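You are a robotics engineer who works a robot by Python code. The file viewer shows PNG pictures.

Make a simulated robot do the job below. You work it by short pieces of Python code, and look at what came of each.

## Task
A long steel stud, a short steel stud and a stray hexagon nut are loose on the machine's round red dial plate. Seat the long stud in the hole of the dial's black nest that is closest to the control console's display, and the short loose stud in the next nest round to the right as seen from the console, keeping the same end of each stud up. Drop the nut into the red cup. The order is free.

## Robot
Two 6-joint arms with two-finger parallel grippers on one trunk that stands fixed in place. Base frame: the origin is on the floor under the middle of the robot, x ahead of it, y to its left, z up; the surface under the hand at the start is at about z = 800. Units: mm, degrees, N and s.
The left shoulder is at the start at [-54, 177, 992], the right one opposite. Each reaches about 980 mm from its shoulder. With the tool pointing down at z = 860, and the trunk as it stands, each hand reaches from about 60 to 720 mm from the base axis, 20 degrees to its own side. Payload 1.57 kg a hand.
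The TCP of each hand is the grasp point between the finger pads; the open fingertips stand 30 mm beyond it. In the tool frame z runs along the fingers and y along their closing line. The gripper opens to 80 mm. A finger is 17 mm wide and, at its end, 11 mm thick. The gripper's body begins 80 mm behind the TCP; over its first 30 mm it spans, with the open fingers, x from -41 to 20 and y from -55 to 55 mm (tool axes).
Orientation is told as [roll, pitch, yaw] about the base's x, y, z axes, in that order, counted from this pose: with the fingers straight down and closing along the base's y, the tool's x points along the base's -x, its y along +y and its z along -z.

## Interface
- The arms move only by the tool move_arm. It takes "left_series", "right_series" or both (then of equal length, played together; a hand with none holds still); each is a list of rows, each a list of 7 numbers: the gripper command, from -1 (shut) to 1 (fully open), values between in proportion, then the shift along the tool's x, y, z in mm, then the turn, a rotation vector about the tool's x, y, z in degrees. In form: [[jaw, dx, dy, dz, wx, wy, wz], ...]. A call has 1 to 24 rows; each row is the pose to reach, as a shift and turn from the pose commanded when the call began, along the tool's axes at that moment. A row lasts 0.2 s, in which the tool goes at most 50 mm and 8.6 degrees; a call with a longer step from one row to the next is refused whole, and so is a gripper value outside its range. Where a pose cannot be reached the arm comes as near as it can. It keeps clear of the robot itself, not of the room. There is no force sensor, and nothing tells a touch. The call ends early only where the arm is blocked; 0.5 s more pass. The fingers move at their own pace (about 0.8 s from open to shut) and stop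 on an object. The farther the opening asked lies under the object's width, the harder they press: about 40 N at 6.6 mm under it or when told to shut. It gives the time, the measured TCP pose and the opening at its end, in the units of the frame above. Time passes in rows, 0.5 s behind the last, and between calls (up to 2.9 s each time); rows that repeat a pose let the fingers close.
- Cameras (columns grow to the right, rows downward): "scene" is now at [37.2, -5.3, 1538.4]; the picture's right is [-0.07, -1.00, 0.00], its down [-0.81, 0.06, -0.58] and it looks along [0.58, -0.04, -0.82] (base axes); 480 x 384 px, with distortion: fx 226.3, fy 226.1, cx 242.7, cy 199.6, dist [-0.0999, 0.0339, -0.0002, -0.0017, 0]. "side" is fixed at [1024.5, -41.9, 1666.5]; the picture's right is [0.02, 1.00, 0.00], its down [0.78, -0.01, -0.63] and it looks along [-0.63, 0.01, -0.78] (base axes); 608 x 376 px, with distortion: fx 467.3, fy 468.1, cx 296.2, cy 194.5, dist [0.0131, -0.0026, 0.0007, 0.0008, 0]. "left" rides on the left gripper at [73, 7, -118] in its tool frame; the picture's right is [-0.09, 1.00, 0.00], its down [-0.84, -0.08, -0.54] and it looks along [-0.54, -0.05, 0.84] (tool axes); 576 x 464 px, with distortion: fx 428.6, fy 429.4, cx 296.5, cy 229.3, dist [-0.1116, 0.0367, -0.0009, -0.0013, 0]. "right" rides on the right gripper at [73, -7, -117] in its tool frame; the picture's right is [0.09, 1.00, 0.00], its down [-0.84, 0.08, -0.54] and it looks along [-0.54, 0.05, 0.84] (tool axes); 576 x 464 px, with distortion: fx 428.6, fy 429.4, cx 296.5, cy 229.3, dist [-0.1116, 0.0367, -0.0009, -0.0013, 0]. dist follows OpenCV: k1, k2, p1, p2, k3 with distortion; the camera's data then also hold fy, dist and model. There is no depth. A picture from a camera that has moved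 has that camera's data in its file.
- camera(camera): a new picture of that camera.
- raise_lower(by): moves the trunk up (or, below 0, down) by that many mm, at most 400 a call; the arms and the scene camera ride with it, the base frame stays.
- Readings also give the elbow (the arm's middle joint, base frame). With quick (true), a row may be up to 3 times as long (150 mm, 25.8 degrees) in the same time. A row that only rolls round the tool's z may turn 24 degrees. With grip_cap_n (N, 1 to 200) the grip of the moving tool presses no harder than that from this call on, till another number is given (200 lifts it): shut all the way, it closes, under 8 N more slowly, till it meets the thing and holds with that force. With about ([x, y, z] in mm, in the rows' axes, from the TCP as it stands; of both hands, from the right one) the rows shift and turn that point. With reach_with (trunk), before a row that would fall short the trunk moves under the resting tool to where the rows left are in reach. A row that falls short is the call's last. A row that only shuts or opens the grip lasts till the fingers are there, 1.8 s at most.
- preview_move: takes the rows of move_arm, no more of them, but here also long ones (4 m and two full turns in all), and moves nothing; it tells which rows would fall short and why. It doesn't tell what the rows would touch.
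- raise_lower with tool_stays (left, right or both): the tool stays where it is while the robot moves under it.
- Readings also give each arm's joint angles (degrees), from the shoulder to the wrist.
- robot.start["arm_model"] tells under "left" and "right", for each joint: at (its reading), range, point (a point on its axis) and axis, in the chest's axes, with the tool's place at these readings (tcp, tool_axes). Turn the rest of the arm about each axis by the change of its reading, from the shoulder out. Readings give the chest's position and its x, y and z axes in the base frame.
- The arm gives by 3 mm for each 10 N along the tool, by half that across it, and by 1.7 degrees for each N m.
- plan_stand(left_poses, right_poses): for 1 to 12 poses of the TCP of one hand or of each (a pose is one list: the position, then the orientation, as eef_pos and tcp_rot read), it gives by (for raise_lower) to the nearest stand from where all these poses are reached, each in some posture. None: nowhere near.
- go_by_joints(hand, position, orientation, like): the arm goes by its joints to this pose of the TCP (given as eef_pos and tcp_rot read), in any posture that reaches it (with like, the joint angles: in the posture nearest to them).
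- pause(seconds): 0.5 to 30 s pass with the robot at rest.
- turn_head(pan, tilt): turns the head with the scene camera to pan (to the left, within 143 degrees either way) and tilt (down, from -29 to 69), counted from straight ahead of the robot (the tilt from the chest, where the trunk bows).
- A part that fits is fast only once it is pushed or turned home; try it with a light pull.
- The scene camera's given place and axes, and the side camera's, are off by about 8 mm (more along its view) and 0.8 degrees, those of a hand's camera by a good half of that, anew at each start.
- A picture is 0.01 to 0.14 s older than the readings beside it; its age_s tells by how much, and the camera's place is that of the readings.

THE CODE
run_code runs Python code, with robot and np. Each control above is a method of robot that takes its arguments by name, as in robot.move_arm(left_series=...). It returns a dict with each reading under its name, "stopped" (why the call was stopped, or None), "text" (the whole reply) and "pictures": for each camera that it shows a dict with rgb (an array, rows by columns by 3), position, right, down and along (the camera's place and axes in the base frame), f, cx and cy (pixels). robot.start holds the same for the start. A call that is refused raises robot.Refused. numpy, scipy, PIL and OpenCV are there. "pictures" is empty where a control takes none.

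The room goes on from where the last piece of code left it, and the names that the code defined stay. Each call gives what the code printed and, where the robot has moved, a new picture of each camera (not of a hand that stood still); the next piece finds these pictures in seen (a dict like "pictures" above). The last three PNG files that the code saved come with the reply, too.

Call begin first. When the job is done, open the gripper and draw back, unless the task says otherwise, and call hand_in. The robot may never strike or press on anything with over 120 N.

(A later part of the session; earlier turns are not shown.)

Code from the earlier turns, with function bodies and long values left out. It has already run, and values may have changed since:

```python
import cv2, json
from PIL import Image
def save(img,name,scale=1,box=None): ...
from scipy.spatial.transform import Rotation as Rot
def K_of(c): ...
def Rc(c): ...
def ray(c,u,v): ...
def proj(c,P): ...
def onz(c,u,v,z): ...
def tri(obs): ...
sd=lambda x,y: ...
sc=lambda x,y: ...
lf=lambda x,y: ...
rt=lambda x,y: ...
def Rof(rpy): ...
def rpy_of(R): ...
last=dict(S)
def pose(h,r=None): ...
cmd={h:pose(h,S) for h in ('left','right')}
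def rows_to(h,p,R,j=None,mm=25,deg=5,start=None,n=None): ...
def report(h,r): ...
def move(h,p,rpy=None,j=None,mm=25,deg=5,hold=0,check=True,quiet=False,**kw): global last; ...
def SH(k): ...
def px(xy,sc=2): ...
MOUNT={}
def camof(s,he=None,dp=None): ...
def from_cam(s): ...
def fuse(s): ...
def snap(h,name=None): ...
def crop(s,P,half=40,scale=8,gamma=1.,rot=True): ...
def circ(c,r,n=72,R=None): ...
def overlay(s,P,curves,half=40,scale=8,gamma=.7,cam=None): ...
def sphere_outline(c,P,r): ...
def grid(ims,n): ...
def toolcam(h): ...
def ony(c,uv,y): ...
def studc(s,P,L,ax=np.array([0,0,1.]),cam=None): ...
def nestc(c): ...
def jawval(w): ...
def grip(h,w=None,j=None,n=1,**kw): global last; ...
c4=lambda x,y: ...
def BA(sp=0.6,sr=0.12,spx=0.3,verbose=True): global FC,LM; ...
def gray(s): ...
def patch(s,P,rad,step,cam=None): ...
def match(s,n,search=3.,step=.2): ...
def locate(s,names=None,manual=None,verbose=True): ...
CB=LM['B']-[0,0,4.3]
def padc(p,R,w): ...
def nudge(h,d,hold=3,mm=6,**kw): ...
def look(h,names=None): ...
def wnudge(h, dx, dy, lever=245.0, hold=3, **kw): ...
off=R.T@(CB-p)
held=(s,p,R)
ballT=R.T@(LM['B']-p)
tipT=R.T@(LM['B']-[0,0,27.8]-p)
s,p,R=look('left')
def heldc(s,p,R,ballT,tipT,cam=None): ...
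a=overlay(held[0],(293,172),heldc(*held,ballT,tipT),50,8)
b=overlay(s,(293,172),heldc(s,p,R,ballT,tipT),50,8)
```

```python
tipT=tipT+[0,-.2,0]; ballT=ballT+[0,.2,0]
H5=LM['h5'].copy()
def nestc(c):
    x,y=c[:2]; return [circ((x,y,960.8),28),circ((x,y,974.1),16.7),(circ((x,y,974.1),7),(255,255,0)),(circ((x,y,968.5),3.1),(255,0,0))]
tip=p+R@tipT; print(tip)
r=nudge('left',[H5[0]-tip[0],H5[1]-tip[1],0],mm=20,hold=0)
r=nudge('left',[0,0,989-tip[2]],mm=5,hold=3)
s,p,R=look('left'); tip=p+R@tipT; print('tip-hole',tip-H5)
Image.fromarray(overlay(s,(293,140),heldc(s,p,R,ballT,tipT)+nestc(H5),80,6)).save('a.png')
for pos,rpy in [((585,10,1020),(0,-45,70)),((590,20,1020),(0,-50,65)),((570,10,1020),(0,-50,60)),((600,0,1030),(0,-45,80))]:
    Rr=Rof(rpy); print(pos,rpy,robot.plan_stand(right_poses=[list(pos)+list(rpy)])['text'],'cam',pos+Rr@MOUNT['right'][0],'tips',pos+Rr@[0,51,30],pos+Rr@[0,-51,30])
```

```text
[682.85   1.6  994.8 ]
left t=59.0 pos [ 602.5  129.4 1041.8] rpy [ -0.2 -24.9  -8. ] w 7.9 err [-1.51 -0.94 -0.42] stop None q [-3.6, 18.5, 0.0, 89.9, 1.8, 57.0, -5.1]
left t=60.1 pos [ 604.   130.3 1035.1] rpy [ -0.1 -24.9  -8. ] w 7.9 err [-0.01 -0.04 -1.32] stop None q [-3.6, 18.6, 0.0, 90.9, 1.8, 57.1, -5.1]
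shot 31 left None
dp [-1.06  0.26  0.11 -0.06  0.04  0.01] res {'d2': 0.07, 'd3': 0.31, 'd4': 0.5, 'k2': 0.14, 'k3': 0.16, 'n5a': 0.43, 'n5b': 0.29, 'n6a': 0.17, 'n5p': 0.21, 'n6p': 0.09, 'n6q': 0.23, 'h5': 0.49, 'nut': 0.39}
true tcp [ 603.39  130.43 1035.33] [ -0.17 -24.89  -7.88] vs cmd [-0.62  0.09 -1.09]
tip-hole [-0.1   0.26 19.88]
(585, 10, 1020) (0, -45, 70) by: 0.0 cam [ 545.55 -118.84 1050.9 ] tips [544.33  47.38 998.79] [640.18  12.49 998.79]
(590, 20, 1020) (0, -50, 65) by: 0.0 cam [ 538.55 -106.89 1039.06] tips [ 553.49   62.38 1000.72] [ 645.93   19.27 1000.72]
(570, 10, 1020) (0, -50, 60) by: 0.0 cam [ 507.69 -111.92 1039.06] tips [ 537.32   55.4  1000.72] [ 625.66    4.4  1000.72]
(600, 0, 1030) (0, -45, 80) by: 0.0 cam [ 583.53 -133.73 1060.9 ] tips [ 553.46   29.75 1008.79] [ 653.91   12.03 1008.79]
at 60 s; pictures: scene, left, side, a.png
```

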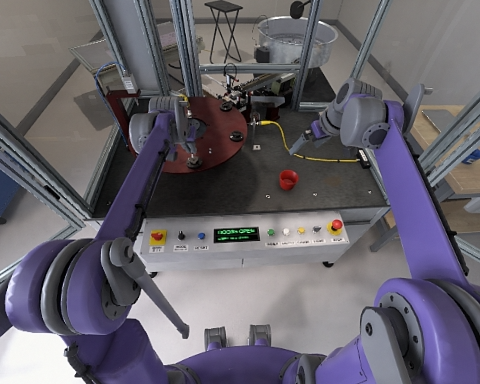

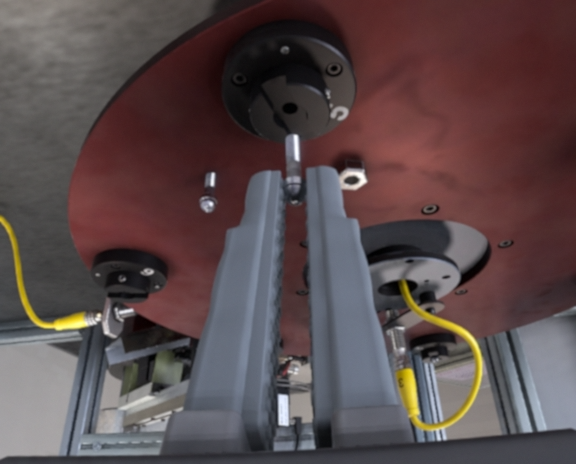

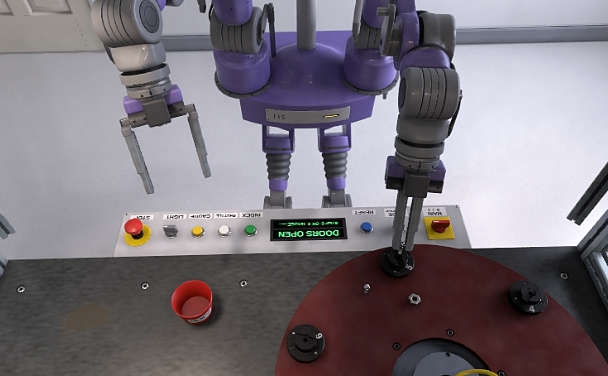

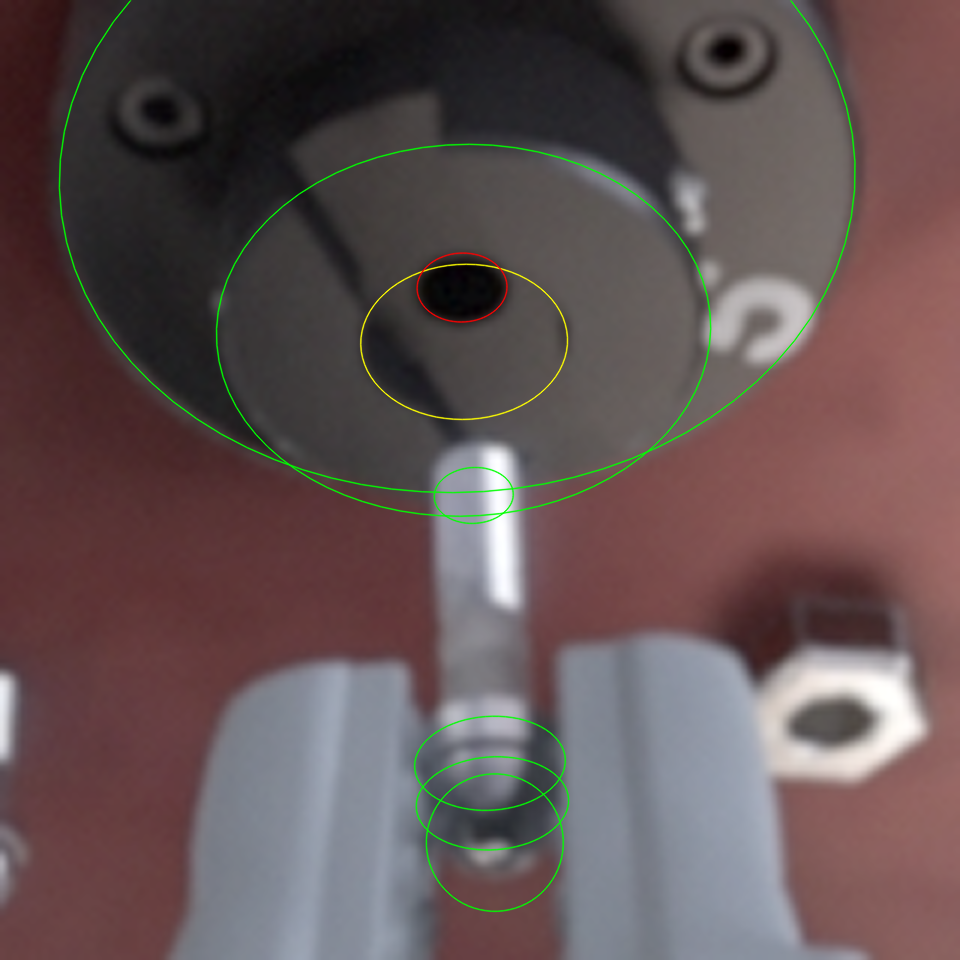

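```python
s31=s
r=move('right',(560,-90,1080),[0,-42,55],mm=30)
r=move('right',(585,-5,1028),[0,-47,70],mm=20,hold=3)
sr,pr,Rr=look('right')
s,p,R=look('left'); print(last['left_gripper_width'])
a=overlay(s31,(293,168),heldc(s,p,R,ballT,tipT,camof(s)),50,8,cam=camof(s)); b=overlay(s,(293,168),heldc(s,p,R,ballT,tipT),50,8)
Image.fromarray(np.hstack([a,b])).save('a.png')
Image.fromarray(overlay(sr,p+R@tipT,heldc(sr,p,R,ballT,tipT)+nestc(H5)+padc(p,R,7.9),60,8)).save('b.png')
```

```text
right t=62.1 pos [ 560.8  -89.2 1079.1] rpy [ -0.1 -41.8  55.1] w 80.1 err [ 0.8  0.8 -0.9] stop None q [3.9, 12.4, 0.0, 92.2, 40.2, 63.5, -71.4]
right t=64.1 pos [ 586.5   -5.2 1026.6] rpy [  0.1 -46.7  69.6] w 80.1 err [ 1.5 -0.2 -1.4] stop None q [-2.2, 24.1, 0.0, 98.5, 46.3, 68.3, -80.3]
shot 32 right None
dp [ 0.65  0.42 -0.14  0.05 -0.02  0.04] res {'d1': 0.04, 'd2': 0.29, 'd5': 0.14, 'd6': 0.17, 'k1': 0.09, 'n5a': 0.16, 'n5p': 0.31, 'nut': 0.03}
true tcp [ 586.38   -5.31 1026.76] [  0.14 -46.77  69.74] vs cmd [ 1.38 -0.31 -1.24]
shot 33 left None
dp [-1.1   0.32  0.05 -0.08  0.03  0.  ] res {'d2': 0.05, 'd3': 0.35, 'd4': 0.47, 'k2': 0.15, 'k3': 0.16, 'n5a': 0.25, 'n5b': 0.42, 'n6a': 0.21, 'n5p': 0.31, 'n6p': 0.14, 'n6q': 0.09, 'h5': 0.21, 'nut': 0.43}
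true tcp [ 603.51  130.55 1035.27] [ -0.2  -24.9   -7.88] vs cmd [-0.5   0.21 -1.16]
7.9
at 64 s; pictures: scene, right, side, a.png, b.png
```

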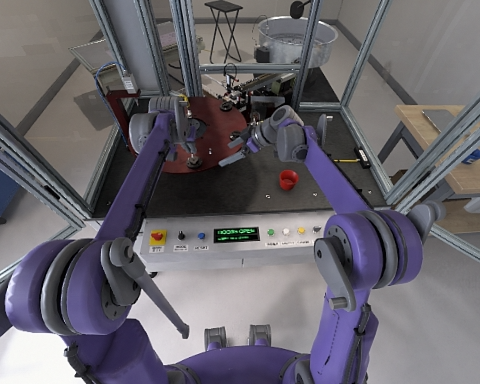

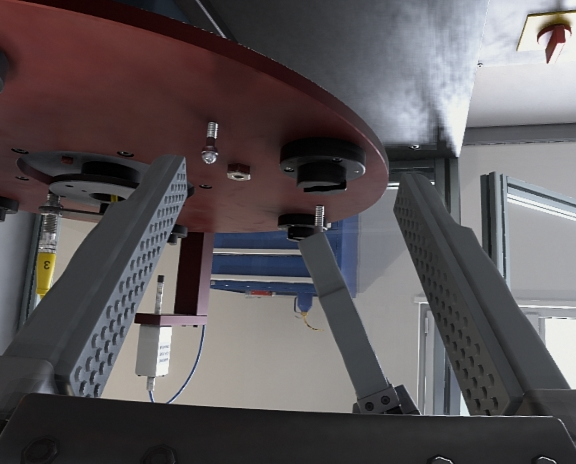

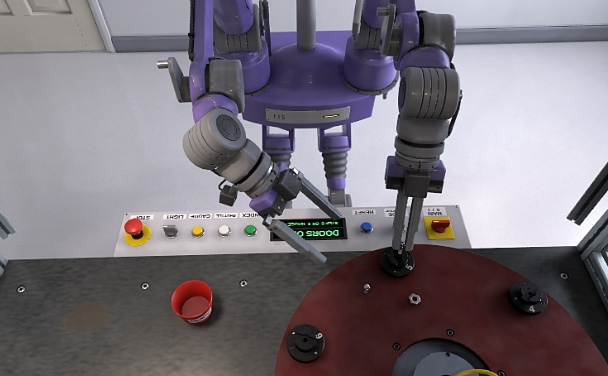

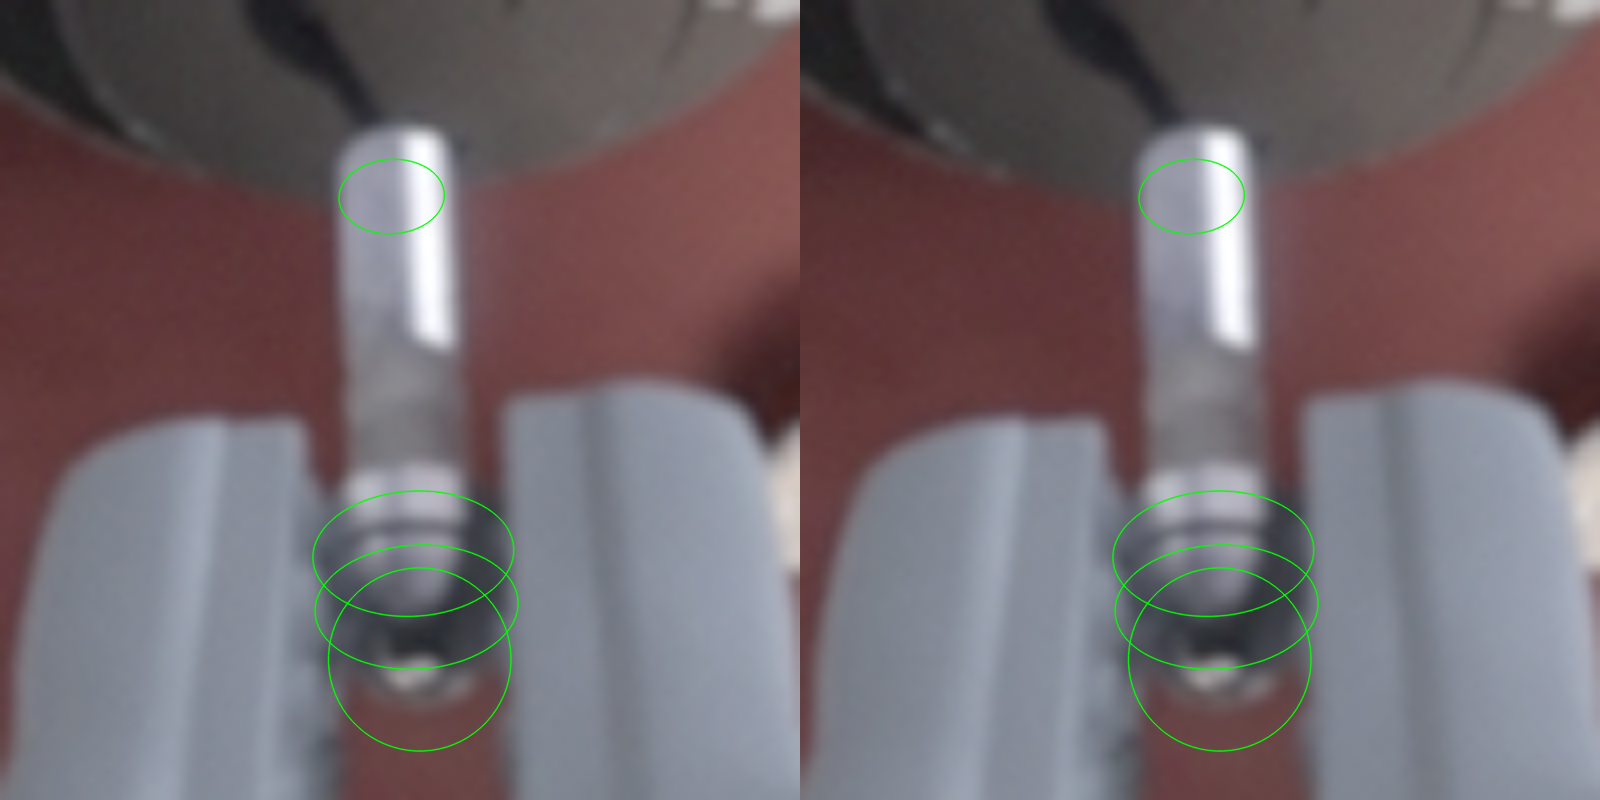

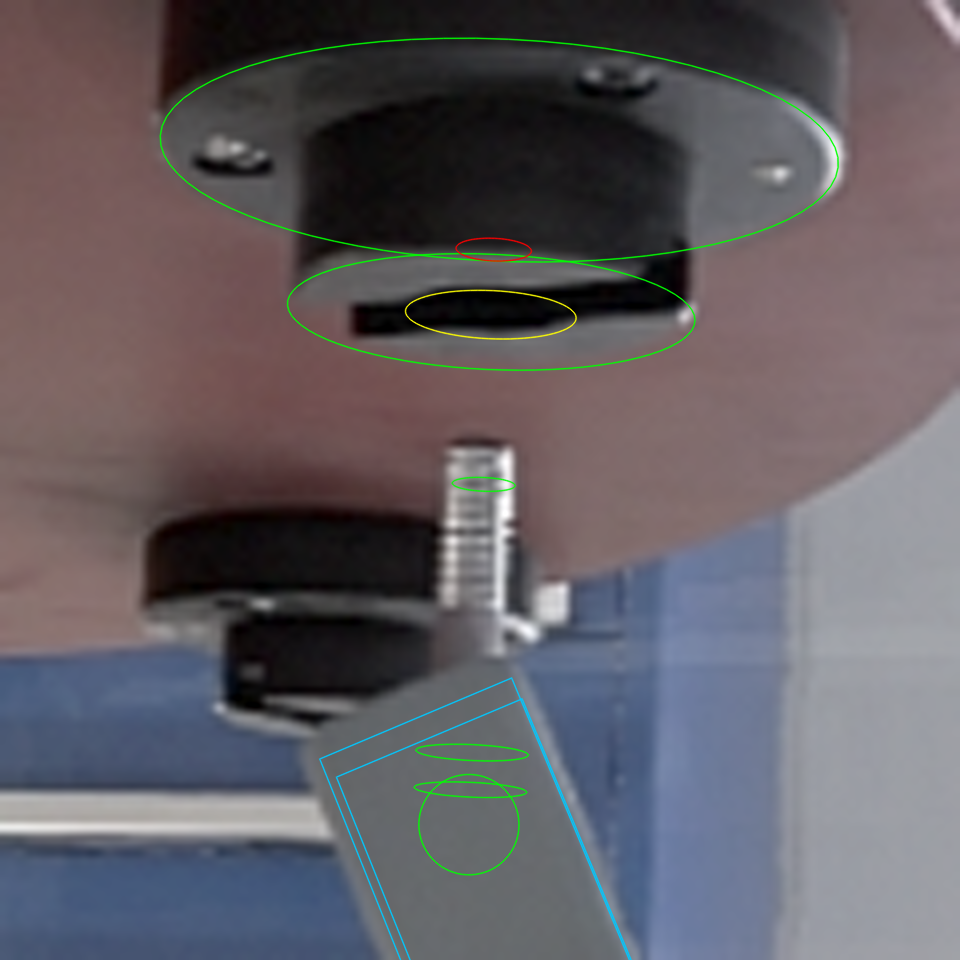

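```python
def vplane(s,P,z0,z1,half,step=.05,zs=.25):
    c=camof(s); d=np.array(P[:2])-c['position'][:2]; d/=np.linalg.norm(d); n=np.array([-d[1],d[0],0])  # n: to the viewer's left
    t=np.arange(-half,half+1e-6,step); z=np.arange(z0,z1+1e-6,zs); T,Z=np.meshgrid(t,z)
    X=np.array([P[0],P[1],0])+T.reshape(-1,1)*n+np.outer(Z.ravel(),[0,0,1])
    uv=proj(c,X).reshape(*T.shape,2).astype(np.float32)
    return cv2.remap(s['rgb'].astype(np.float32),uv[...,0],uv[...,1],cv2.INTER_CUBIC),t,z,n
def vshow(s,P,z0,z1,half,ppm=20,gamma=.7,marks=(0,-2.7,2.7),zl=()):
    im,t,z,n=vplane(s,P,z0,z1,half,1/ppm,1/ppm)
    im=(255*np.clip(im/255,0,1)**gamma).astype(np.uint8)[::-1].copy()
    for m in marks:
        x=int(round((m+half)*ppm))
        for y in range(0,im.shape[0],12): im[y:y+3,x]=(0,255,0)
    for zz in range(int(np.ceil(z0)),int(z1)+1):
        y=int(round((z1-zz)*ppm)); cv2.line(im,(0,y),(14 if zz%5 else 28,y),(255,255,0),1)
        if zz%5==0: cv2.putText(im,str(zz),(30,y+5),0,.5,(255,255,0),1)
    print('n (picture right) =',n)
    return im
a=vshow(sr,H5,955,1005,20,marks=(0,-2.7,2.7,-16.3,16.3)); b=vshow(s,H5,955,1005,20,marks=(0,-2.7,2.7,-16.3,16.3))
Image.fromarray(np.hstack([a,b])).save('a.png')
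```

```text
n (picture right) = [-0.97  0.25  0.  ]
n (picture right) = [0.21 0.98 0.  ]
at 64 s; pictures: a.png
```

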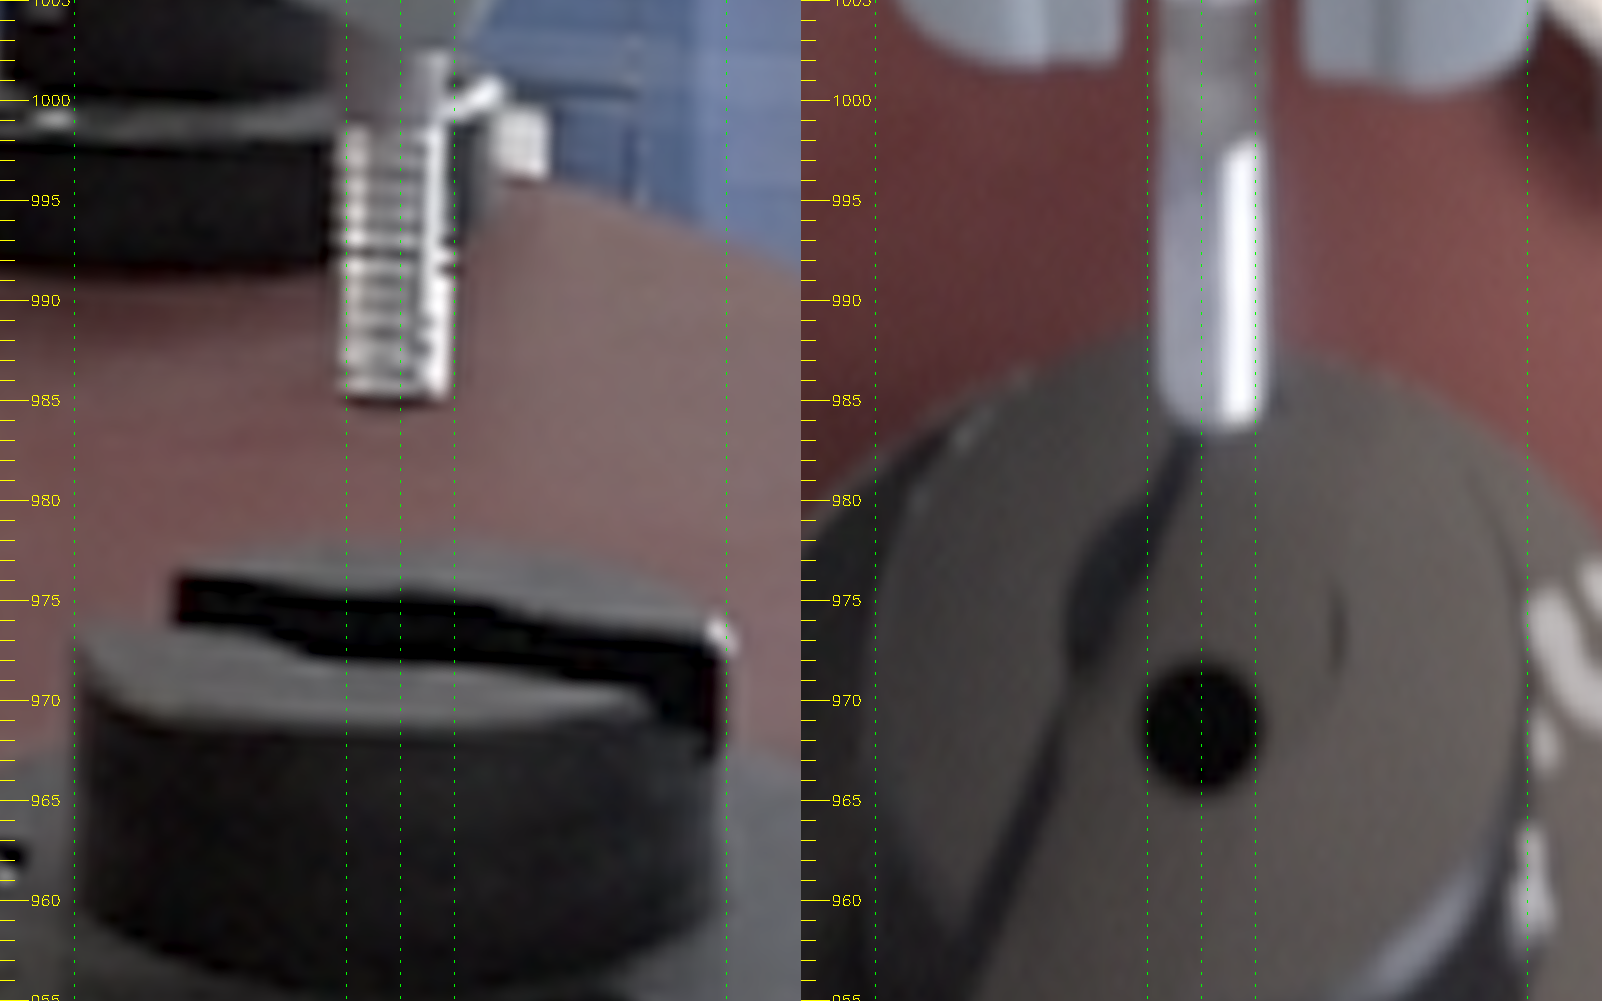

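```python
tipT=R.T@(np.array([H5[0]+.35,H5[1]+.55,985.3])-p); ballT=R.T@(np.array([H5[0]+.55,H5[1]+.55,985.3+27.8])-p); print(tipT,ballT)
def both(hold_h,obs_h,H,z0=958,z1=998,nm='a.png'):
    global s,p,R,sr
    sr=snap(obs_h); locate(sr)
    s,p,R=look(hold_h); print('model tip-hole',p+R@tipT-H, 'cmd',cmd[hold_h][0],rpy_of(cmd[hold_h][1]),'w',last[hold_h+'_gripper_width'])
    a=vshow(sr,H,z0,z1,20,marks=(0,-2.7,2.7,-16,16)); b=vshow(s,H,z0,z1,20,marks=(0,-2.7,2.7,-16,16))
    Image.fromarray(np.hstack([a,b])).save(nm)
r=nudge('left',[-.35,-.55,-8],mm=2)
both('left','right',H5)
```

```text
[13.4  -0.17 48.87] [ 1.51 -0.23 23.74]
left t=65.7 pos [ 602.8  129.6 1028.8] rpy [ -0.1 -24.9  -8. ] w 7.9 err [-0.86 -0.19  0.38] stop None q [-3.7, 18.8, 0.0, 92.1, 1.7, 57.1, -5.0]
shot 34 right None
dp [ 0.67  0.33 -0.12  0.06 -0.01  0.04] res {'d1': 0.12, 'd2': 0.27, 'd5': 0.18, 'd6': 0.14, 'k1': 0.25, 'n5a': 0.12, 'n5p': 0.2, 'nut': 0.07}
shot 35 left None
dp [-0.17  0.06 -0.28 -0.1   0.01  0.05] res {'d2': 0.11, 'd3': 0.44, 'd4': 0.45, 'k2': 0.17, 'k3': 0.21, 'n5a': 0.25, 'n5b': 0.37, 'n6a': 0.04, 'n5p': 0.07, 'n6p': 0.21, 'n6q': 0.26, 'h5': 0.42, 'nut': 0.53}
true tcp [ 603.22  129.56 1027.95] [ -0.18 -24.88  -7.88] vs cmd [-0.44 -0.24 -0.47]
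model tip-hole [ 0.05 -0.43  9.53] cmd [ 603.66  129.79 1028.42] [  0.14 -25.    -8.  ] w 7.9
n (picture right) = [-0.97  0.25  0.  ]
n (picture right) = [0.2  0.98 0.  ]
at 66 s; pictures: scene, left, side, a.png
```

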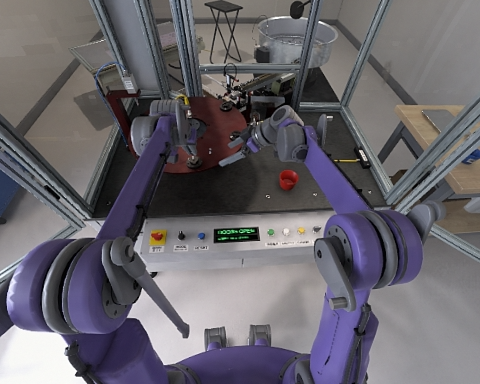

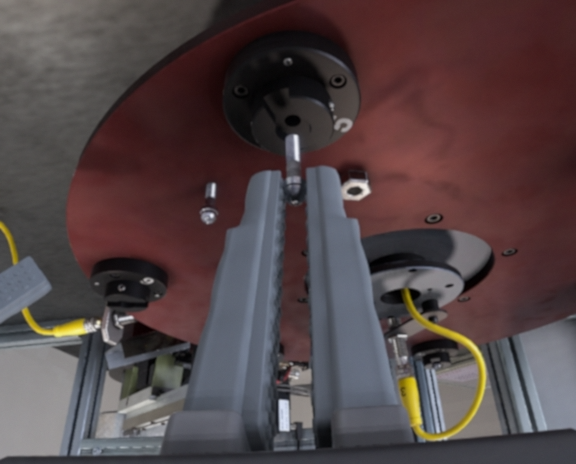

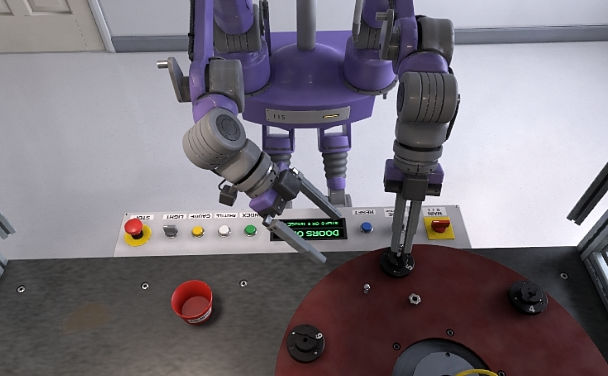

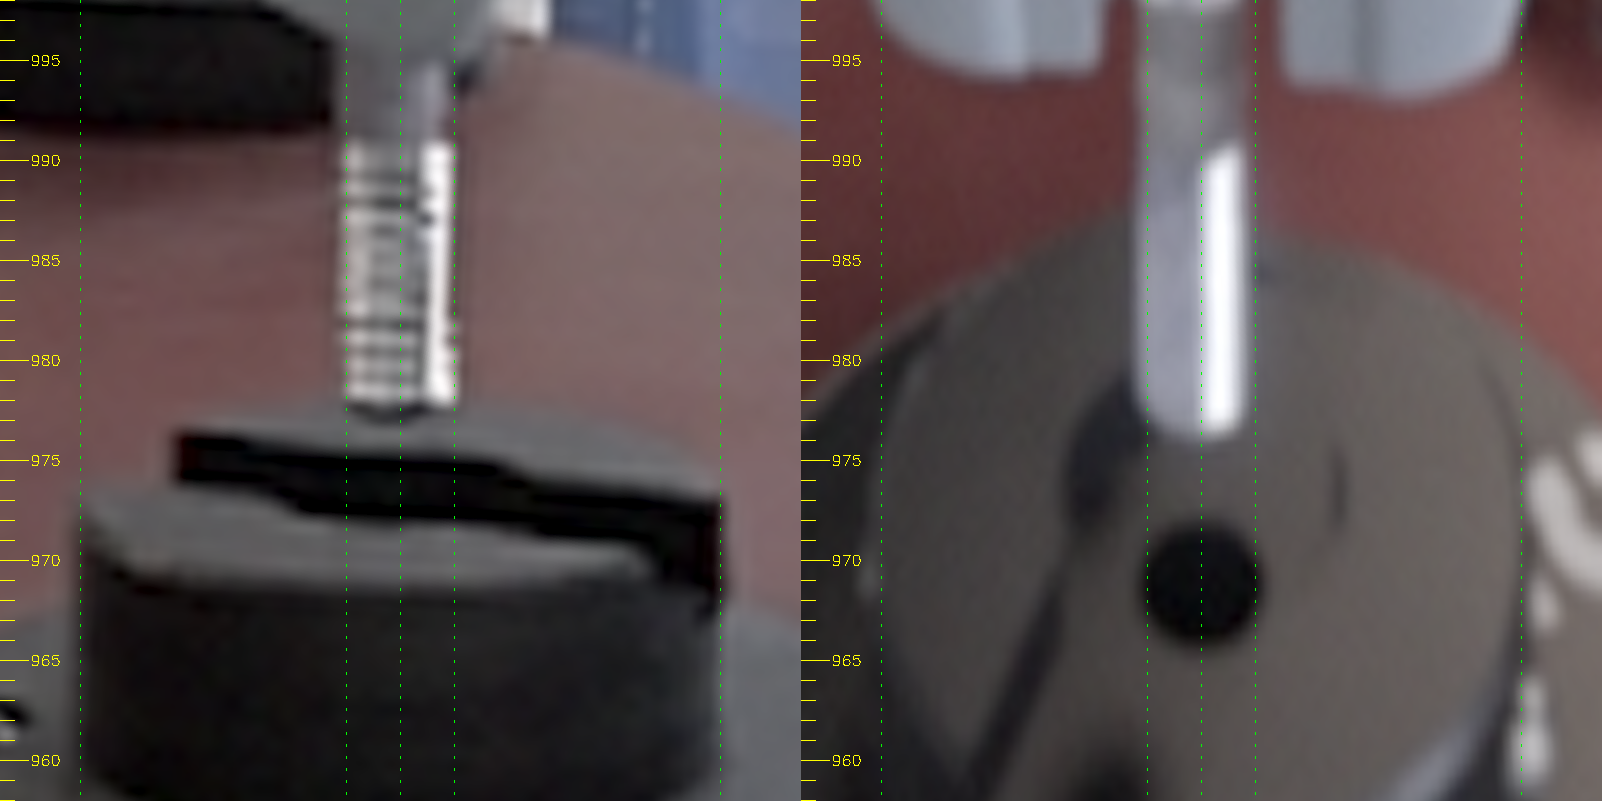

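```python
Rz=lambda a:Rot.from_euler('z',a,degrees=True).as_matrix()
r=move('left',cmd['left'][0]+[0,0,-6],Rz(4)@cmd['left'][1],mm=1.5,deg=1,hold=3)
both('left','right',H5)
```

```text
left t=67.2 pos [ 602.6  128.7 1022. ] rpy [ -0.2 -24.9  -4. ] w 7.9 err [-1.06 -1.09 -0.42] stop None q [-4.3, 19.0, 0.0, 93.2, -0.5, 57.0, 0.3]
shot 36 right None
dp [ 0.69  0.35 -0.12  0.05 -0.01  0.04] res {'d1': 0.1, 'd2': 0.25, 'd5': 0.18, 'd6': 0.16, 'k1': 0.26, 'n5a': 0.12, 'n5p': 0.21, 'nut': 0.07}
shot 37 left None
dp [-0.03  0.54 -0.45 -0.07  0.13 -0.01] res {'d1': 0.31, 'd2': 0.06, 'd3': 0.28, 'd4': 0.44, 'd6': 0.18, 'k2': 0.17, 'k3': 0.2, 'n5a': 0.2, 'n5b': 0.14, 'n6a': 0.13, 'n5p': 0.01, 'n6p': 0.19, 'n6q': 0.31, 'nut': 0.8}
true tcp [ 603.02  129.41 1021.83] [ -0.24 -24.85  -4.03] vs cmd [-0.64 -0.38 -0.6 ]
model tip-hole [-0.1  -0.06  3.4 ] cmd [ 603.66  129.79 1022.42] [  0.14 -25.    -4.  ] w 7.9
n (picture right) = [-0.97  0.25  0.  ]
n (picture right) = [0.14 0.99 0.  ]
at 67 s; pictures: scene, left, side, a.png
```

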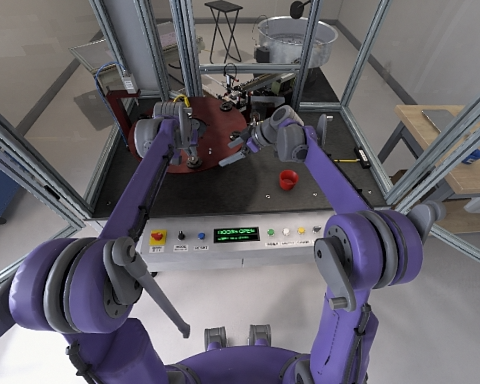

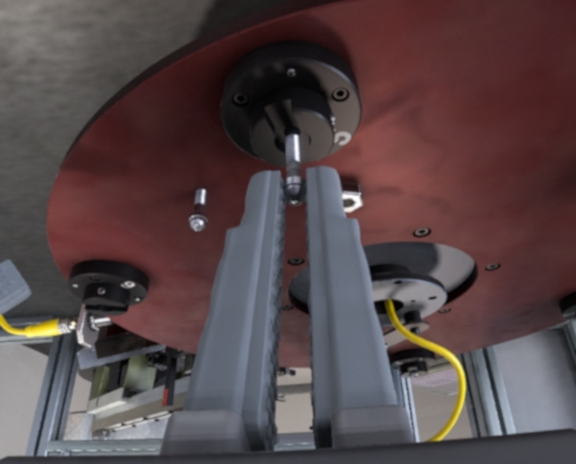

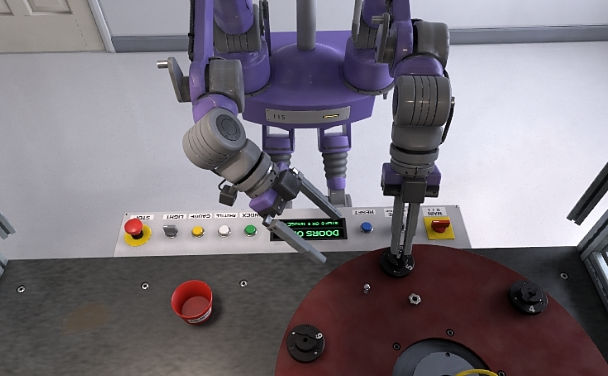

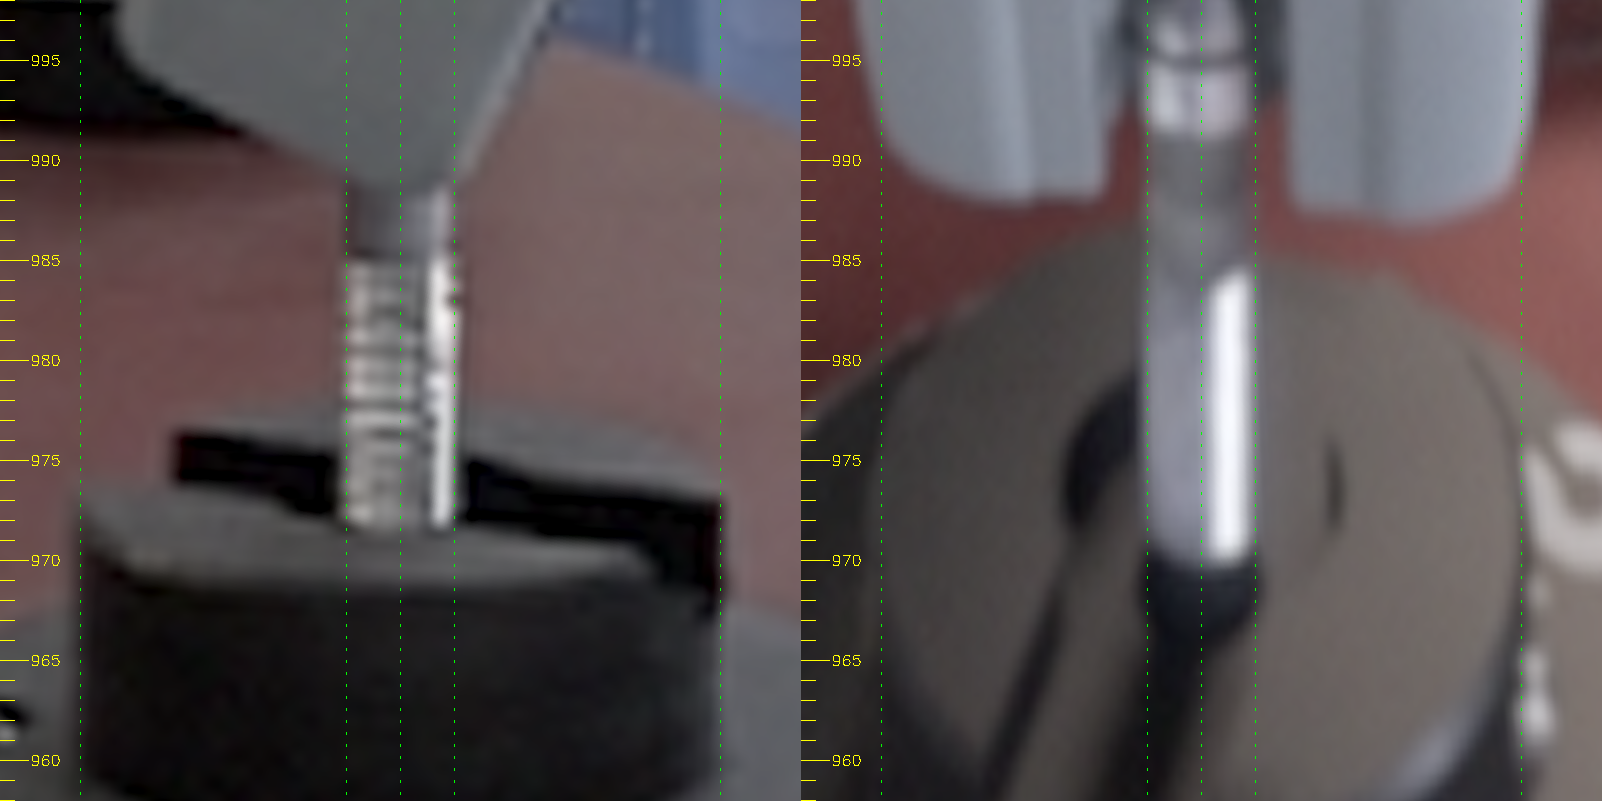

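```python
r=nudge('left',[0,0,-6],mm=1)
both('left','right',H5)
```

```text
left t=69.1 pos [ 603.3  130.  1016.5] rpy [ -0.2 -24.9  -4. ] w 7.9 err [-0.36  0.21  0.08] stop None q [-4.2, 19.1, 0.0, 94.2, -0.5, 57.0, 0.1]
shot 38 right None
dp [ 0.74  0.39  0.17  0.07 -0.05 -0.02] res {'d1': 0.03, 'd2': 0.27, 'd5': 0.19, 'd6': 0.25, 'k1': 0.16, 'n5a': 0.05, 'n5p': 0.2, 'nut': 0.02}
shot 39 left None
dp [-0.51 -0.49 -0.21 -0.02  0.15 -0.09] res {'d1': 0.38, 'd2': 0.07, 'd3': 0.33, 'd4': 0.34, 'd6': 0.3, 'k2': 0.28, 'k3': 0.13, 'n5a': 0.05, 'n5b': 0.26, 'n6a': 0.14, 'n5p': 0.22, 'n6p': 0.12, 'n6q': 0.3}
true tcp [ 602.88  130.11 1016.29] [ -0.23 -24.81  -4.06] vs cmd [-0.78  0.31 -0.13]
model tip-hole [-0.27  0.65 -2.14] cmd [ 603.66  129.79 1016.42] [  0.14 -25.    -4.  ] w 7.9
n (picture right) = [-0.97  0.25  0.  ]
n (picture right) = [0.15 0.99 0.  ]
at 69 s; pictures: scene, left, side, a.png
```

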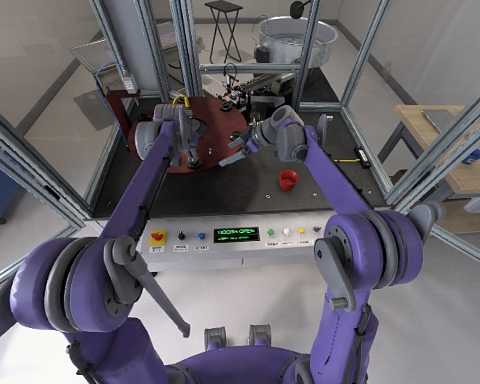

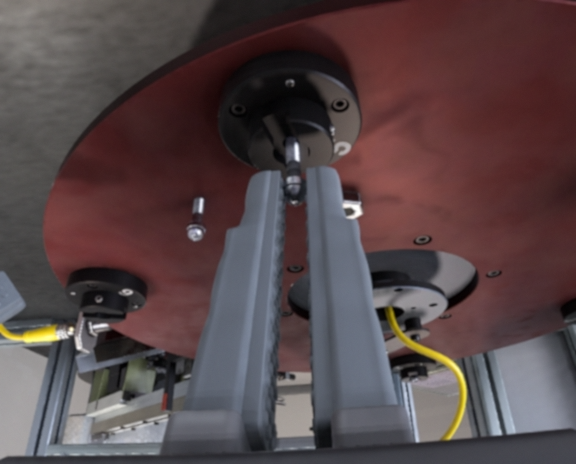

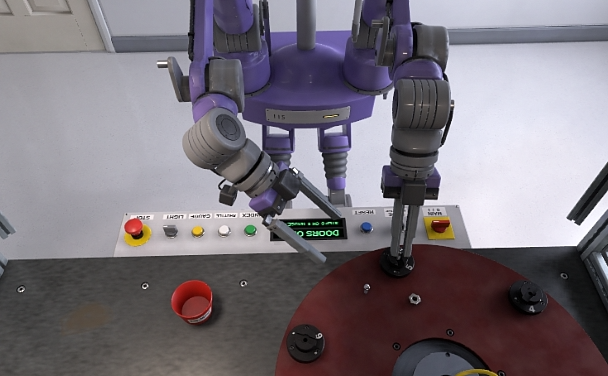

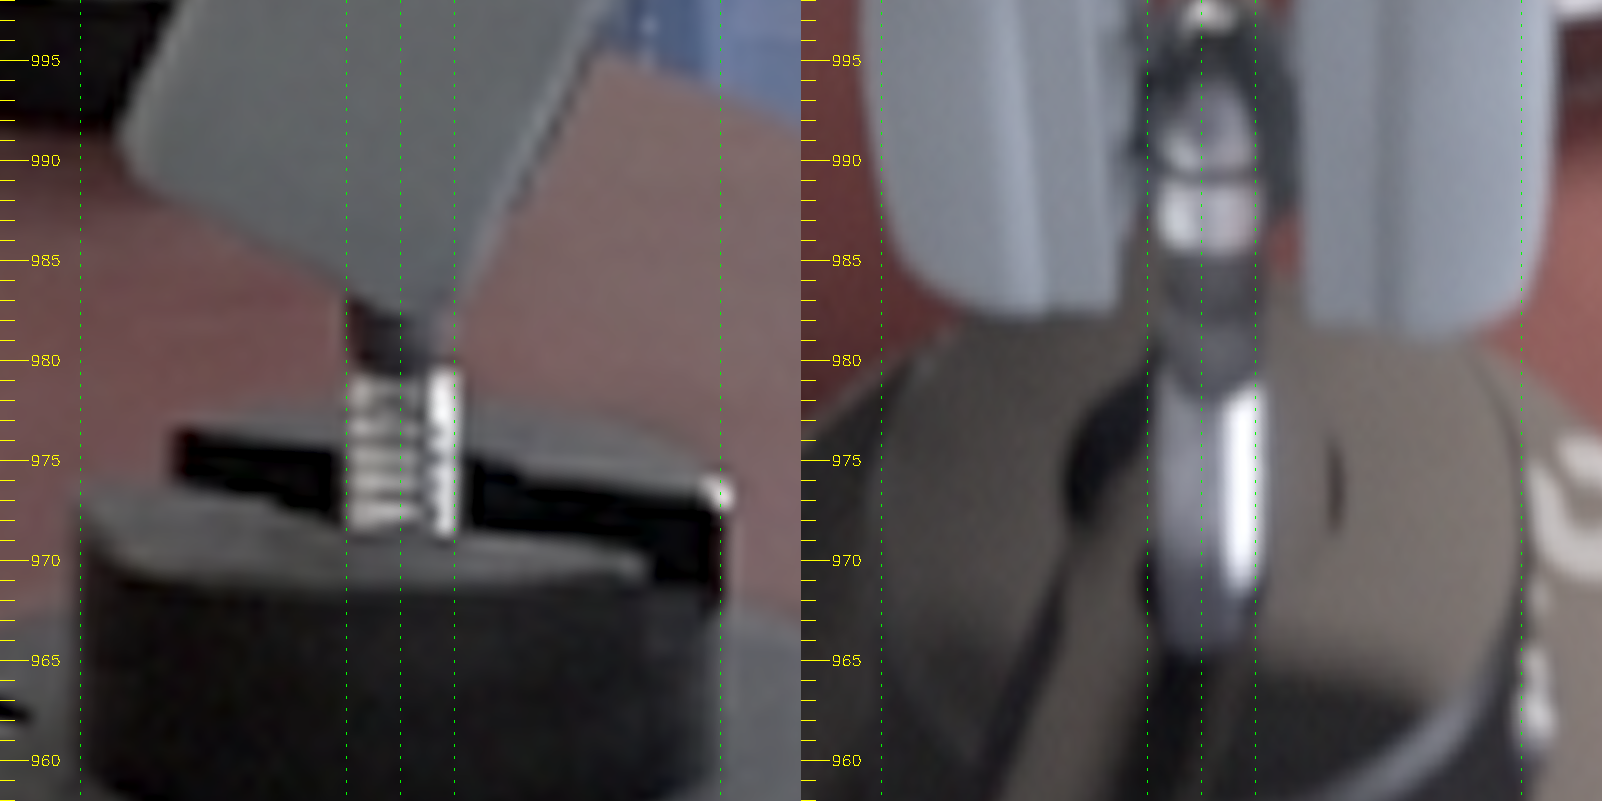

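```python
r=nudge('left',[0.1,-.3,-9.5],mm=1)
both('left','right',H5)
print('finger corner z',(p+R@[8.5,0,29.6])[2])
```

```text
left t=71.8 pos [ 602.7  128.2 1007.5] rpy [ -0.2 -24.9  -4. ] w 7.9 err [-1.06 -1.29  0.58] stop None q [-4.3, 19.6, 0.0, 95.7, -0.5, 57.0, 0.2]
shot 40 right None
dp [ 0.69  0.36  0.13  0.07 -0.06 -0.01] res {'d1': 0.01, 'd2': 0.3, 'd5': 0.19, 'd6': 0.23, 'k1': 0.2, 'n5a': 0.12, 'n5p': 0.26, 'nut': 0.06}
shot 41 left None
dp [-0.39  1.19 -0.44 -0.03  0.05 -0.05] res {'d1': 0.32, 'd2': 0.05, 'd3': 0.4, 'd4': 0.4, 'd6': 0.09, 'k2': 0.22, 'k3': 0.18, 'n5a': 0.12, 'n5b': 0.05, 'n6a': 0.09, 'n5p': 0.14, 'n6p': 0.07, 'n6q': 0.22}
true tcp [ 603.35  129.47 1006.77] [ -0.23 -24.85  -4.05] vs cmd [-0.41 -0.03 -0.15]
model tip-hole [  0.23  -0.   -11.65] cmd [ 603.76  129.49 1006.92] [  0.14 -25.    -4.  ] w 7.9
n (picture right) = [-0.97  0.25  0.  ]
n (picture right) = [0.14 0.99 0.  ]
finger corner z 976.3430360650855
at 72 s; pictures: scene, left, side, a.png
```

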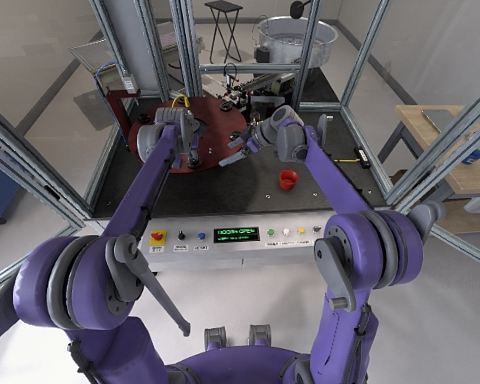

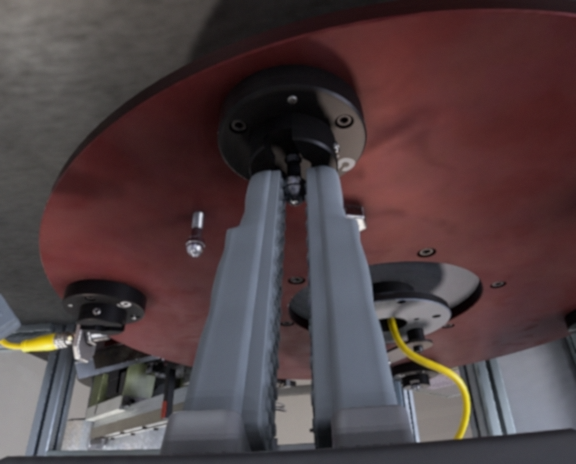

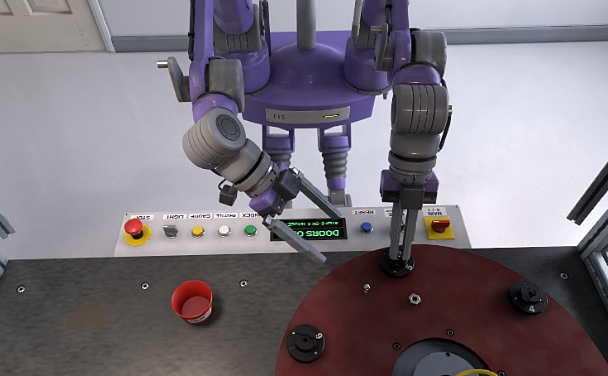

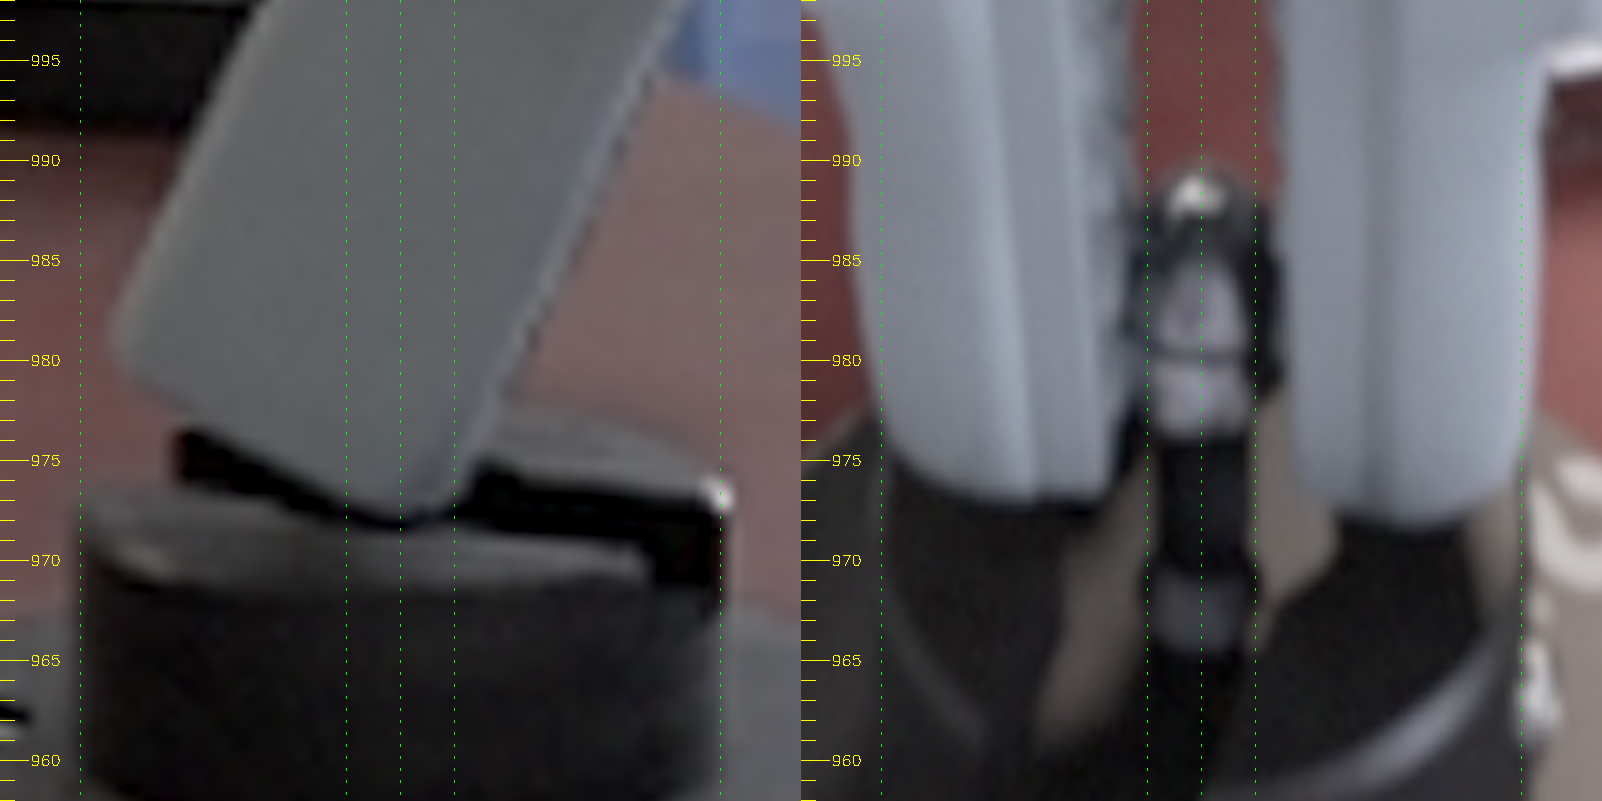

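```python
r=grip('left',w=20,n=4)
r=nudge('left',[0,0,25],mm=6)
both('left','right',H5)
```

```text
left t=73.0 pos [ 602.6  128.2 1007.5] rpy [ -0.2 -24.9  -4. ] w 19.6 err [-1.16 -1.29  0.58] stop None q [-4.3, 19.6, 0.0, 95.7, -0.5, 57.0, 0.2]
left t=74.7 pos [ 602.5  129.9 1031.6] rpy [ -0.2 -24.9  -4. ] w 19.6 err [-1.26  0.41 -0.32] stop None q [-4.3, 18.7, 0.0, 91.6, -0.5, 57.0, 0.3]
shot 42 right None
dp [ 0.78  0.33  0.17  0.07 -0.05  0.  ] res {'d1': 0.02, 'd2': 0.29, 'd5': 0.18, 'd6': 0.25, 'k1': 0.26, 'n5a': 0.19, 'n5p': 0.31, 'nut': 0.09}
shot 43 left None
dp [ 0.46  0.2  -0.22 -0.04  0.08 -0.01] res {'d1': 0.2, 'd2': 0.07, 'd3': 0.32, 'd4': 0.36, 'd6': 0.28, 'k2': 1.59, 'k3': 0.14, 'n5a': 0.06, 'n5b': 0.06, 'n6a': 0.16, 'n5p': 0.1, 'n6p': 0.15, 'n6q': 0.12}
true tcp [ 603.22  129.46 1031.56] [ -0.24 -24.8   -4.05] vs cmd [-0.54 -0.04 -0.37]
model tip-hole [ 0.05 -0.01 13.12] cmd [ 603.76  129.49 1031.92] [  0.14 -25.    -4.  ] w 19.6
n (picture right) = [-0.97  0.25  0.  ]
n (picture right) = [0.14 0.99 0.  ]
at 75 s; pictures: scene, left, side, a.png
```

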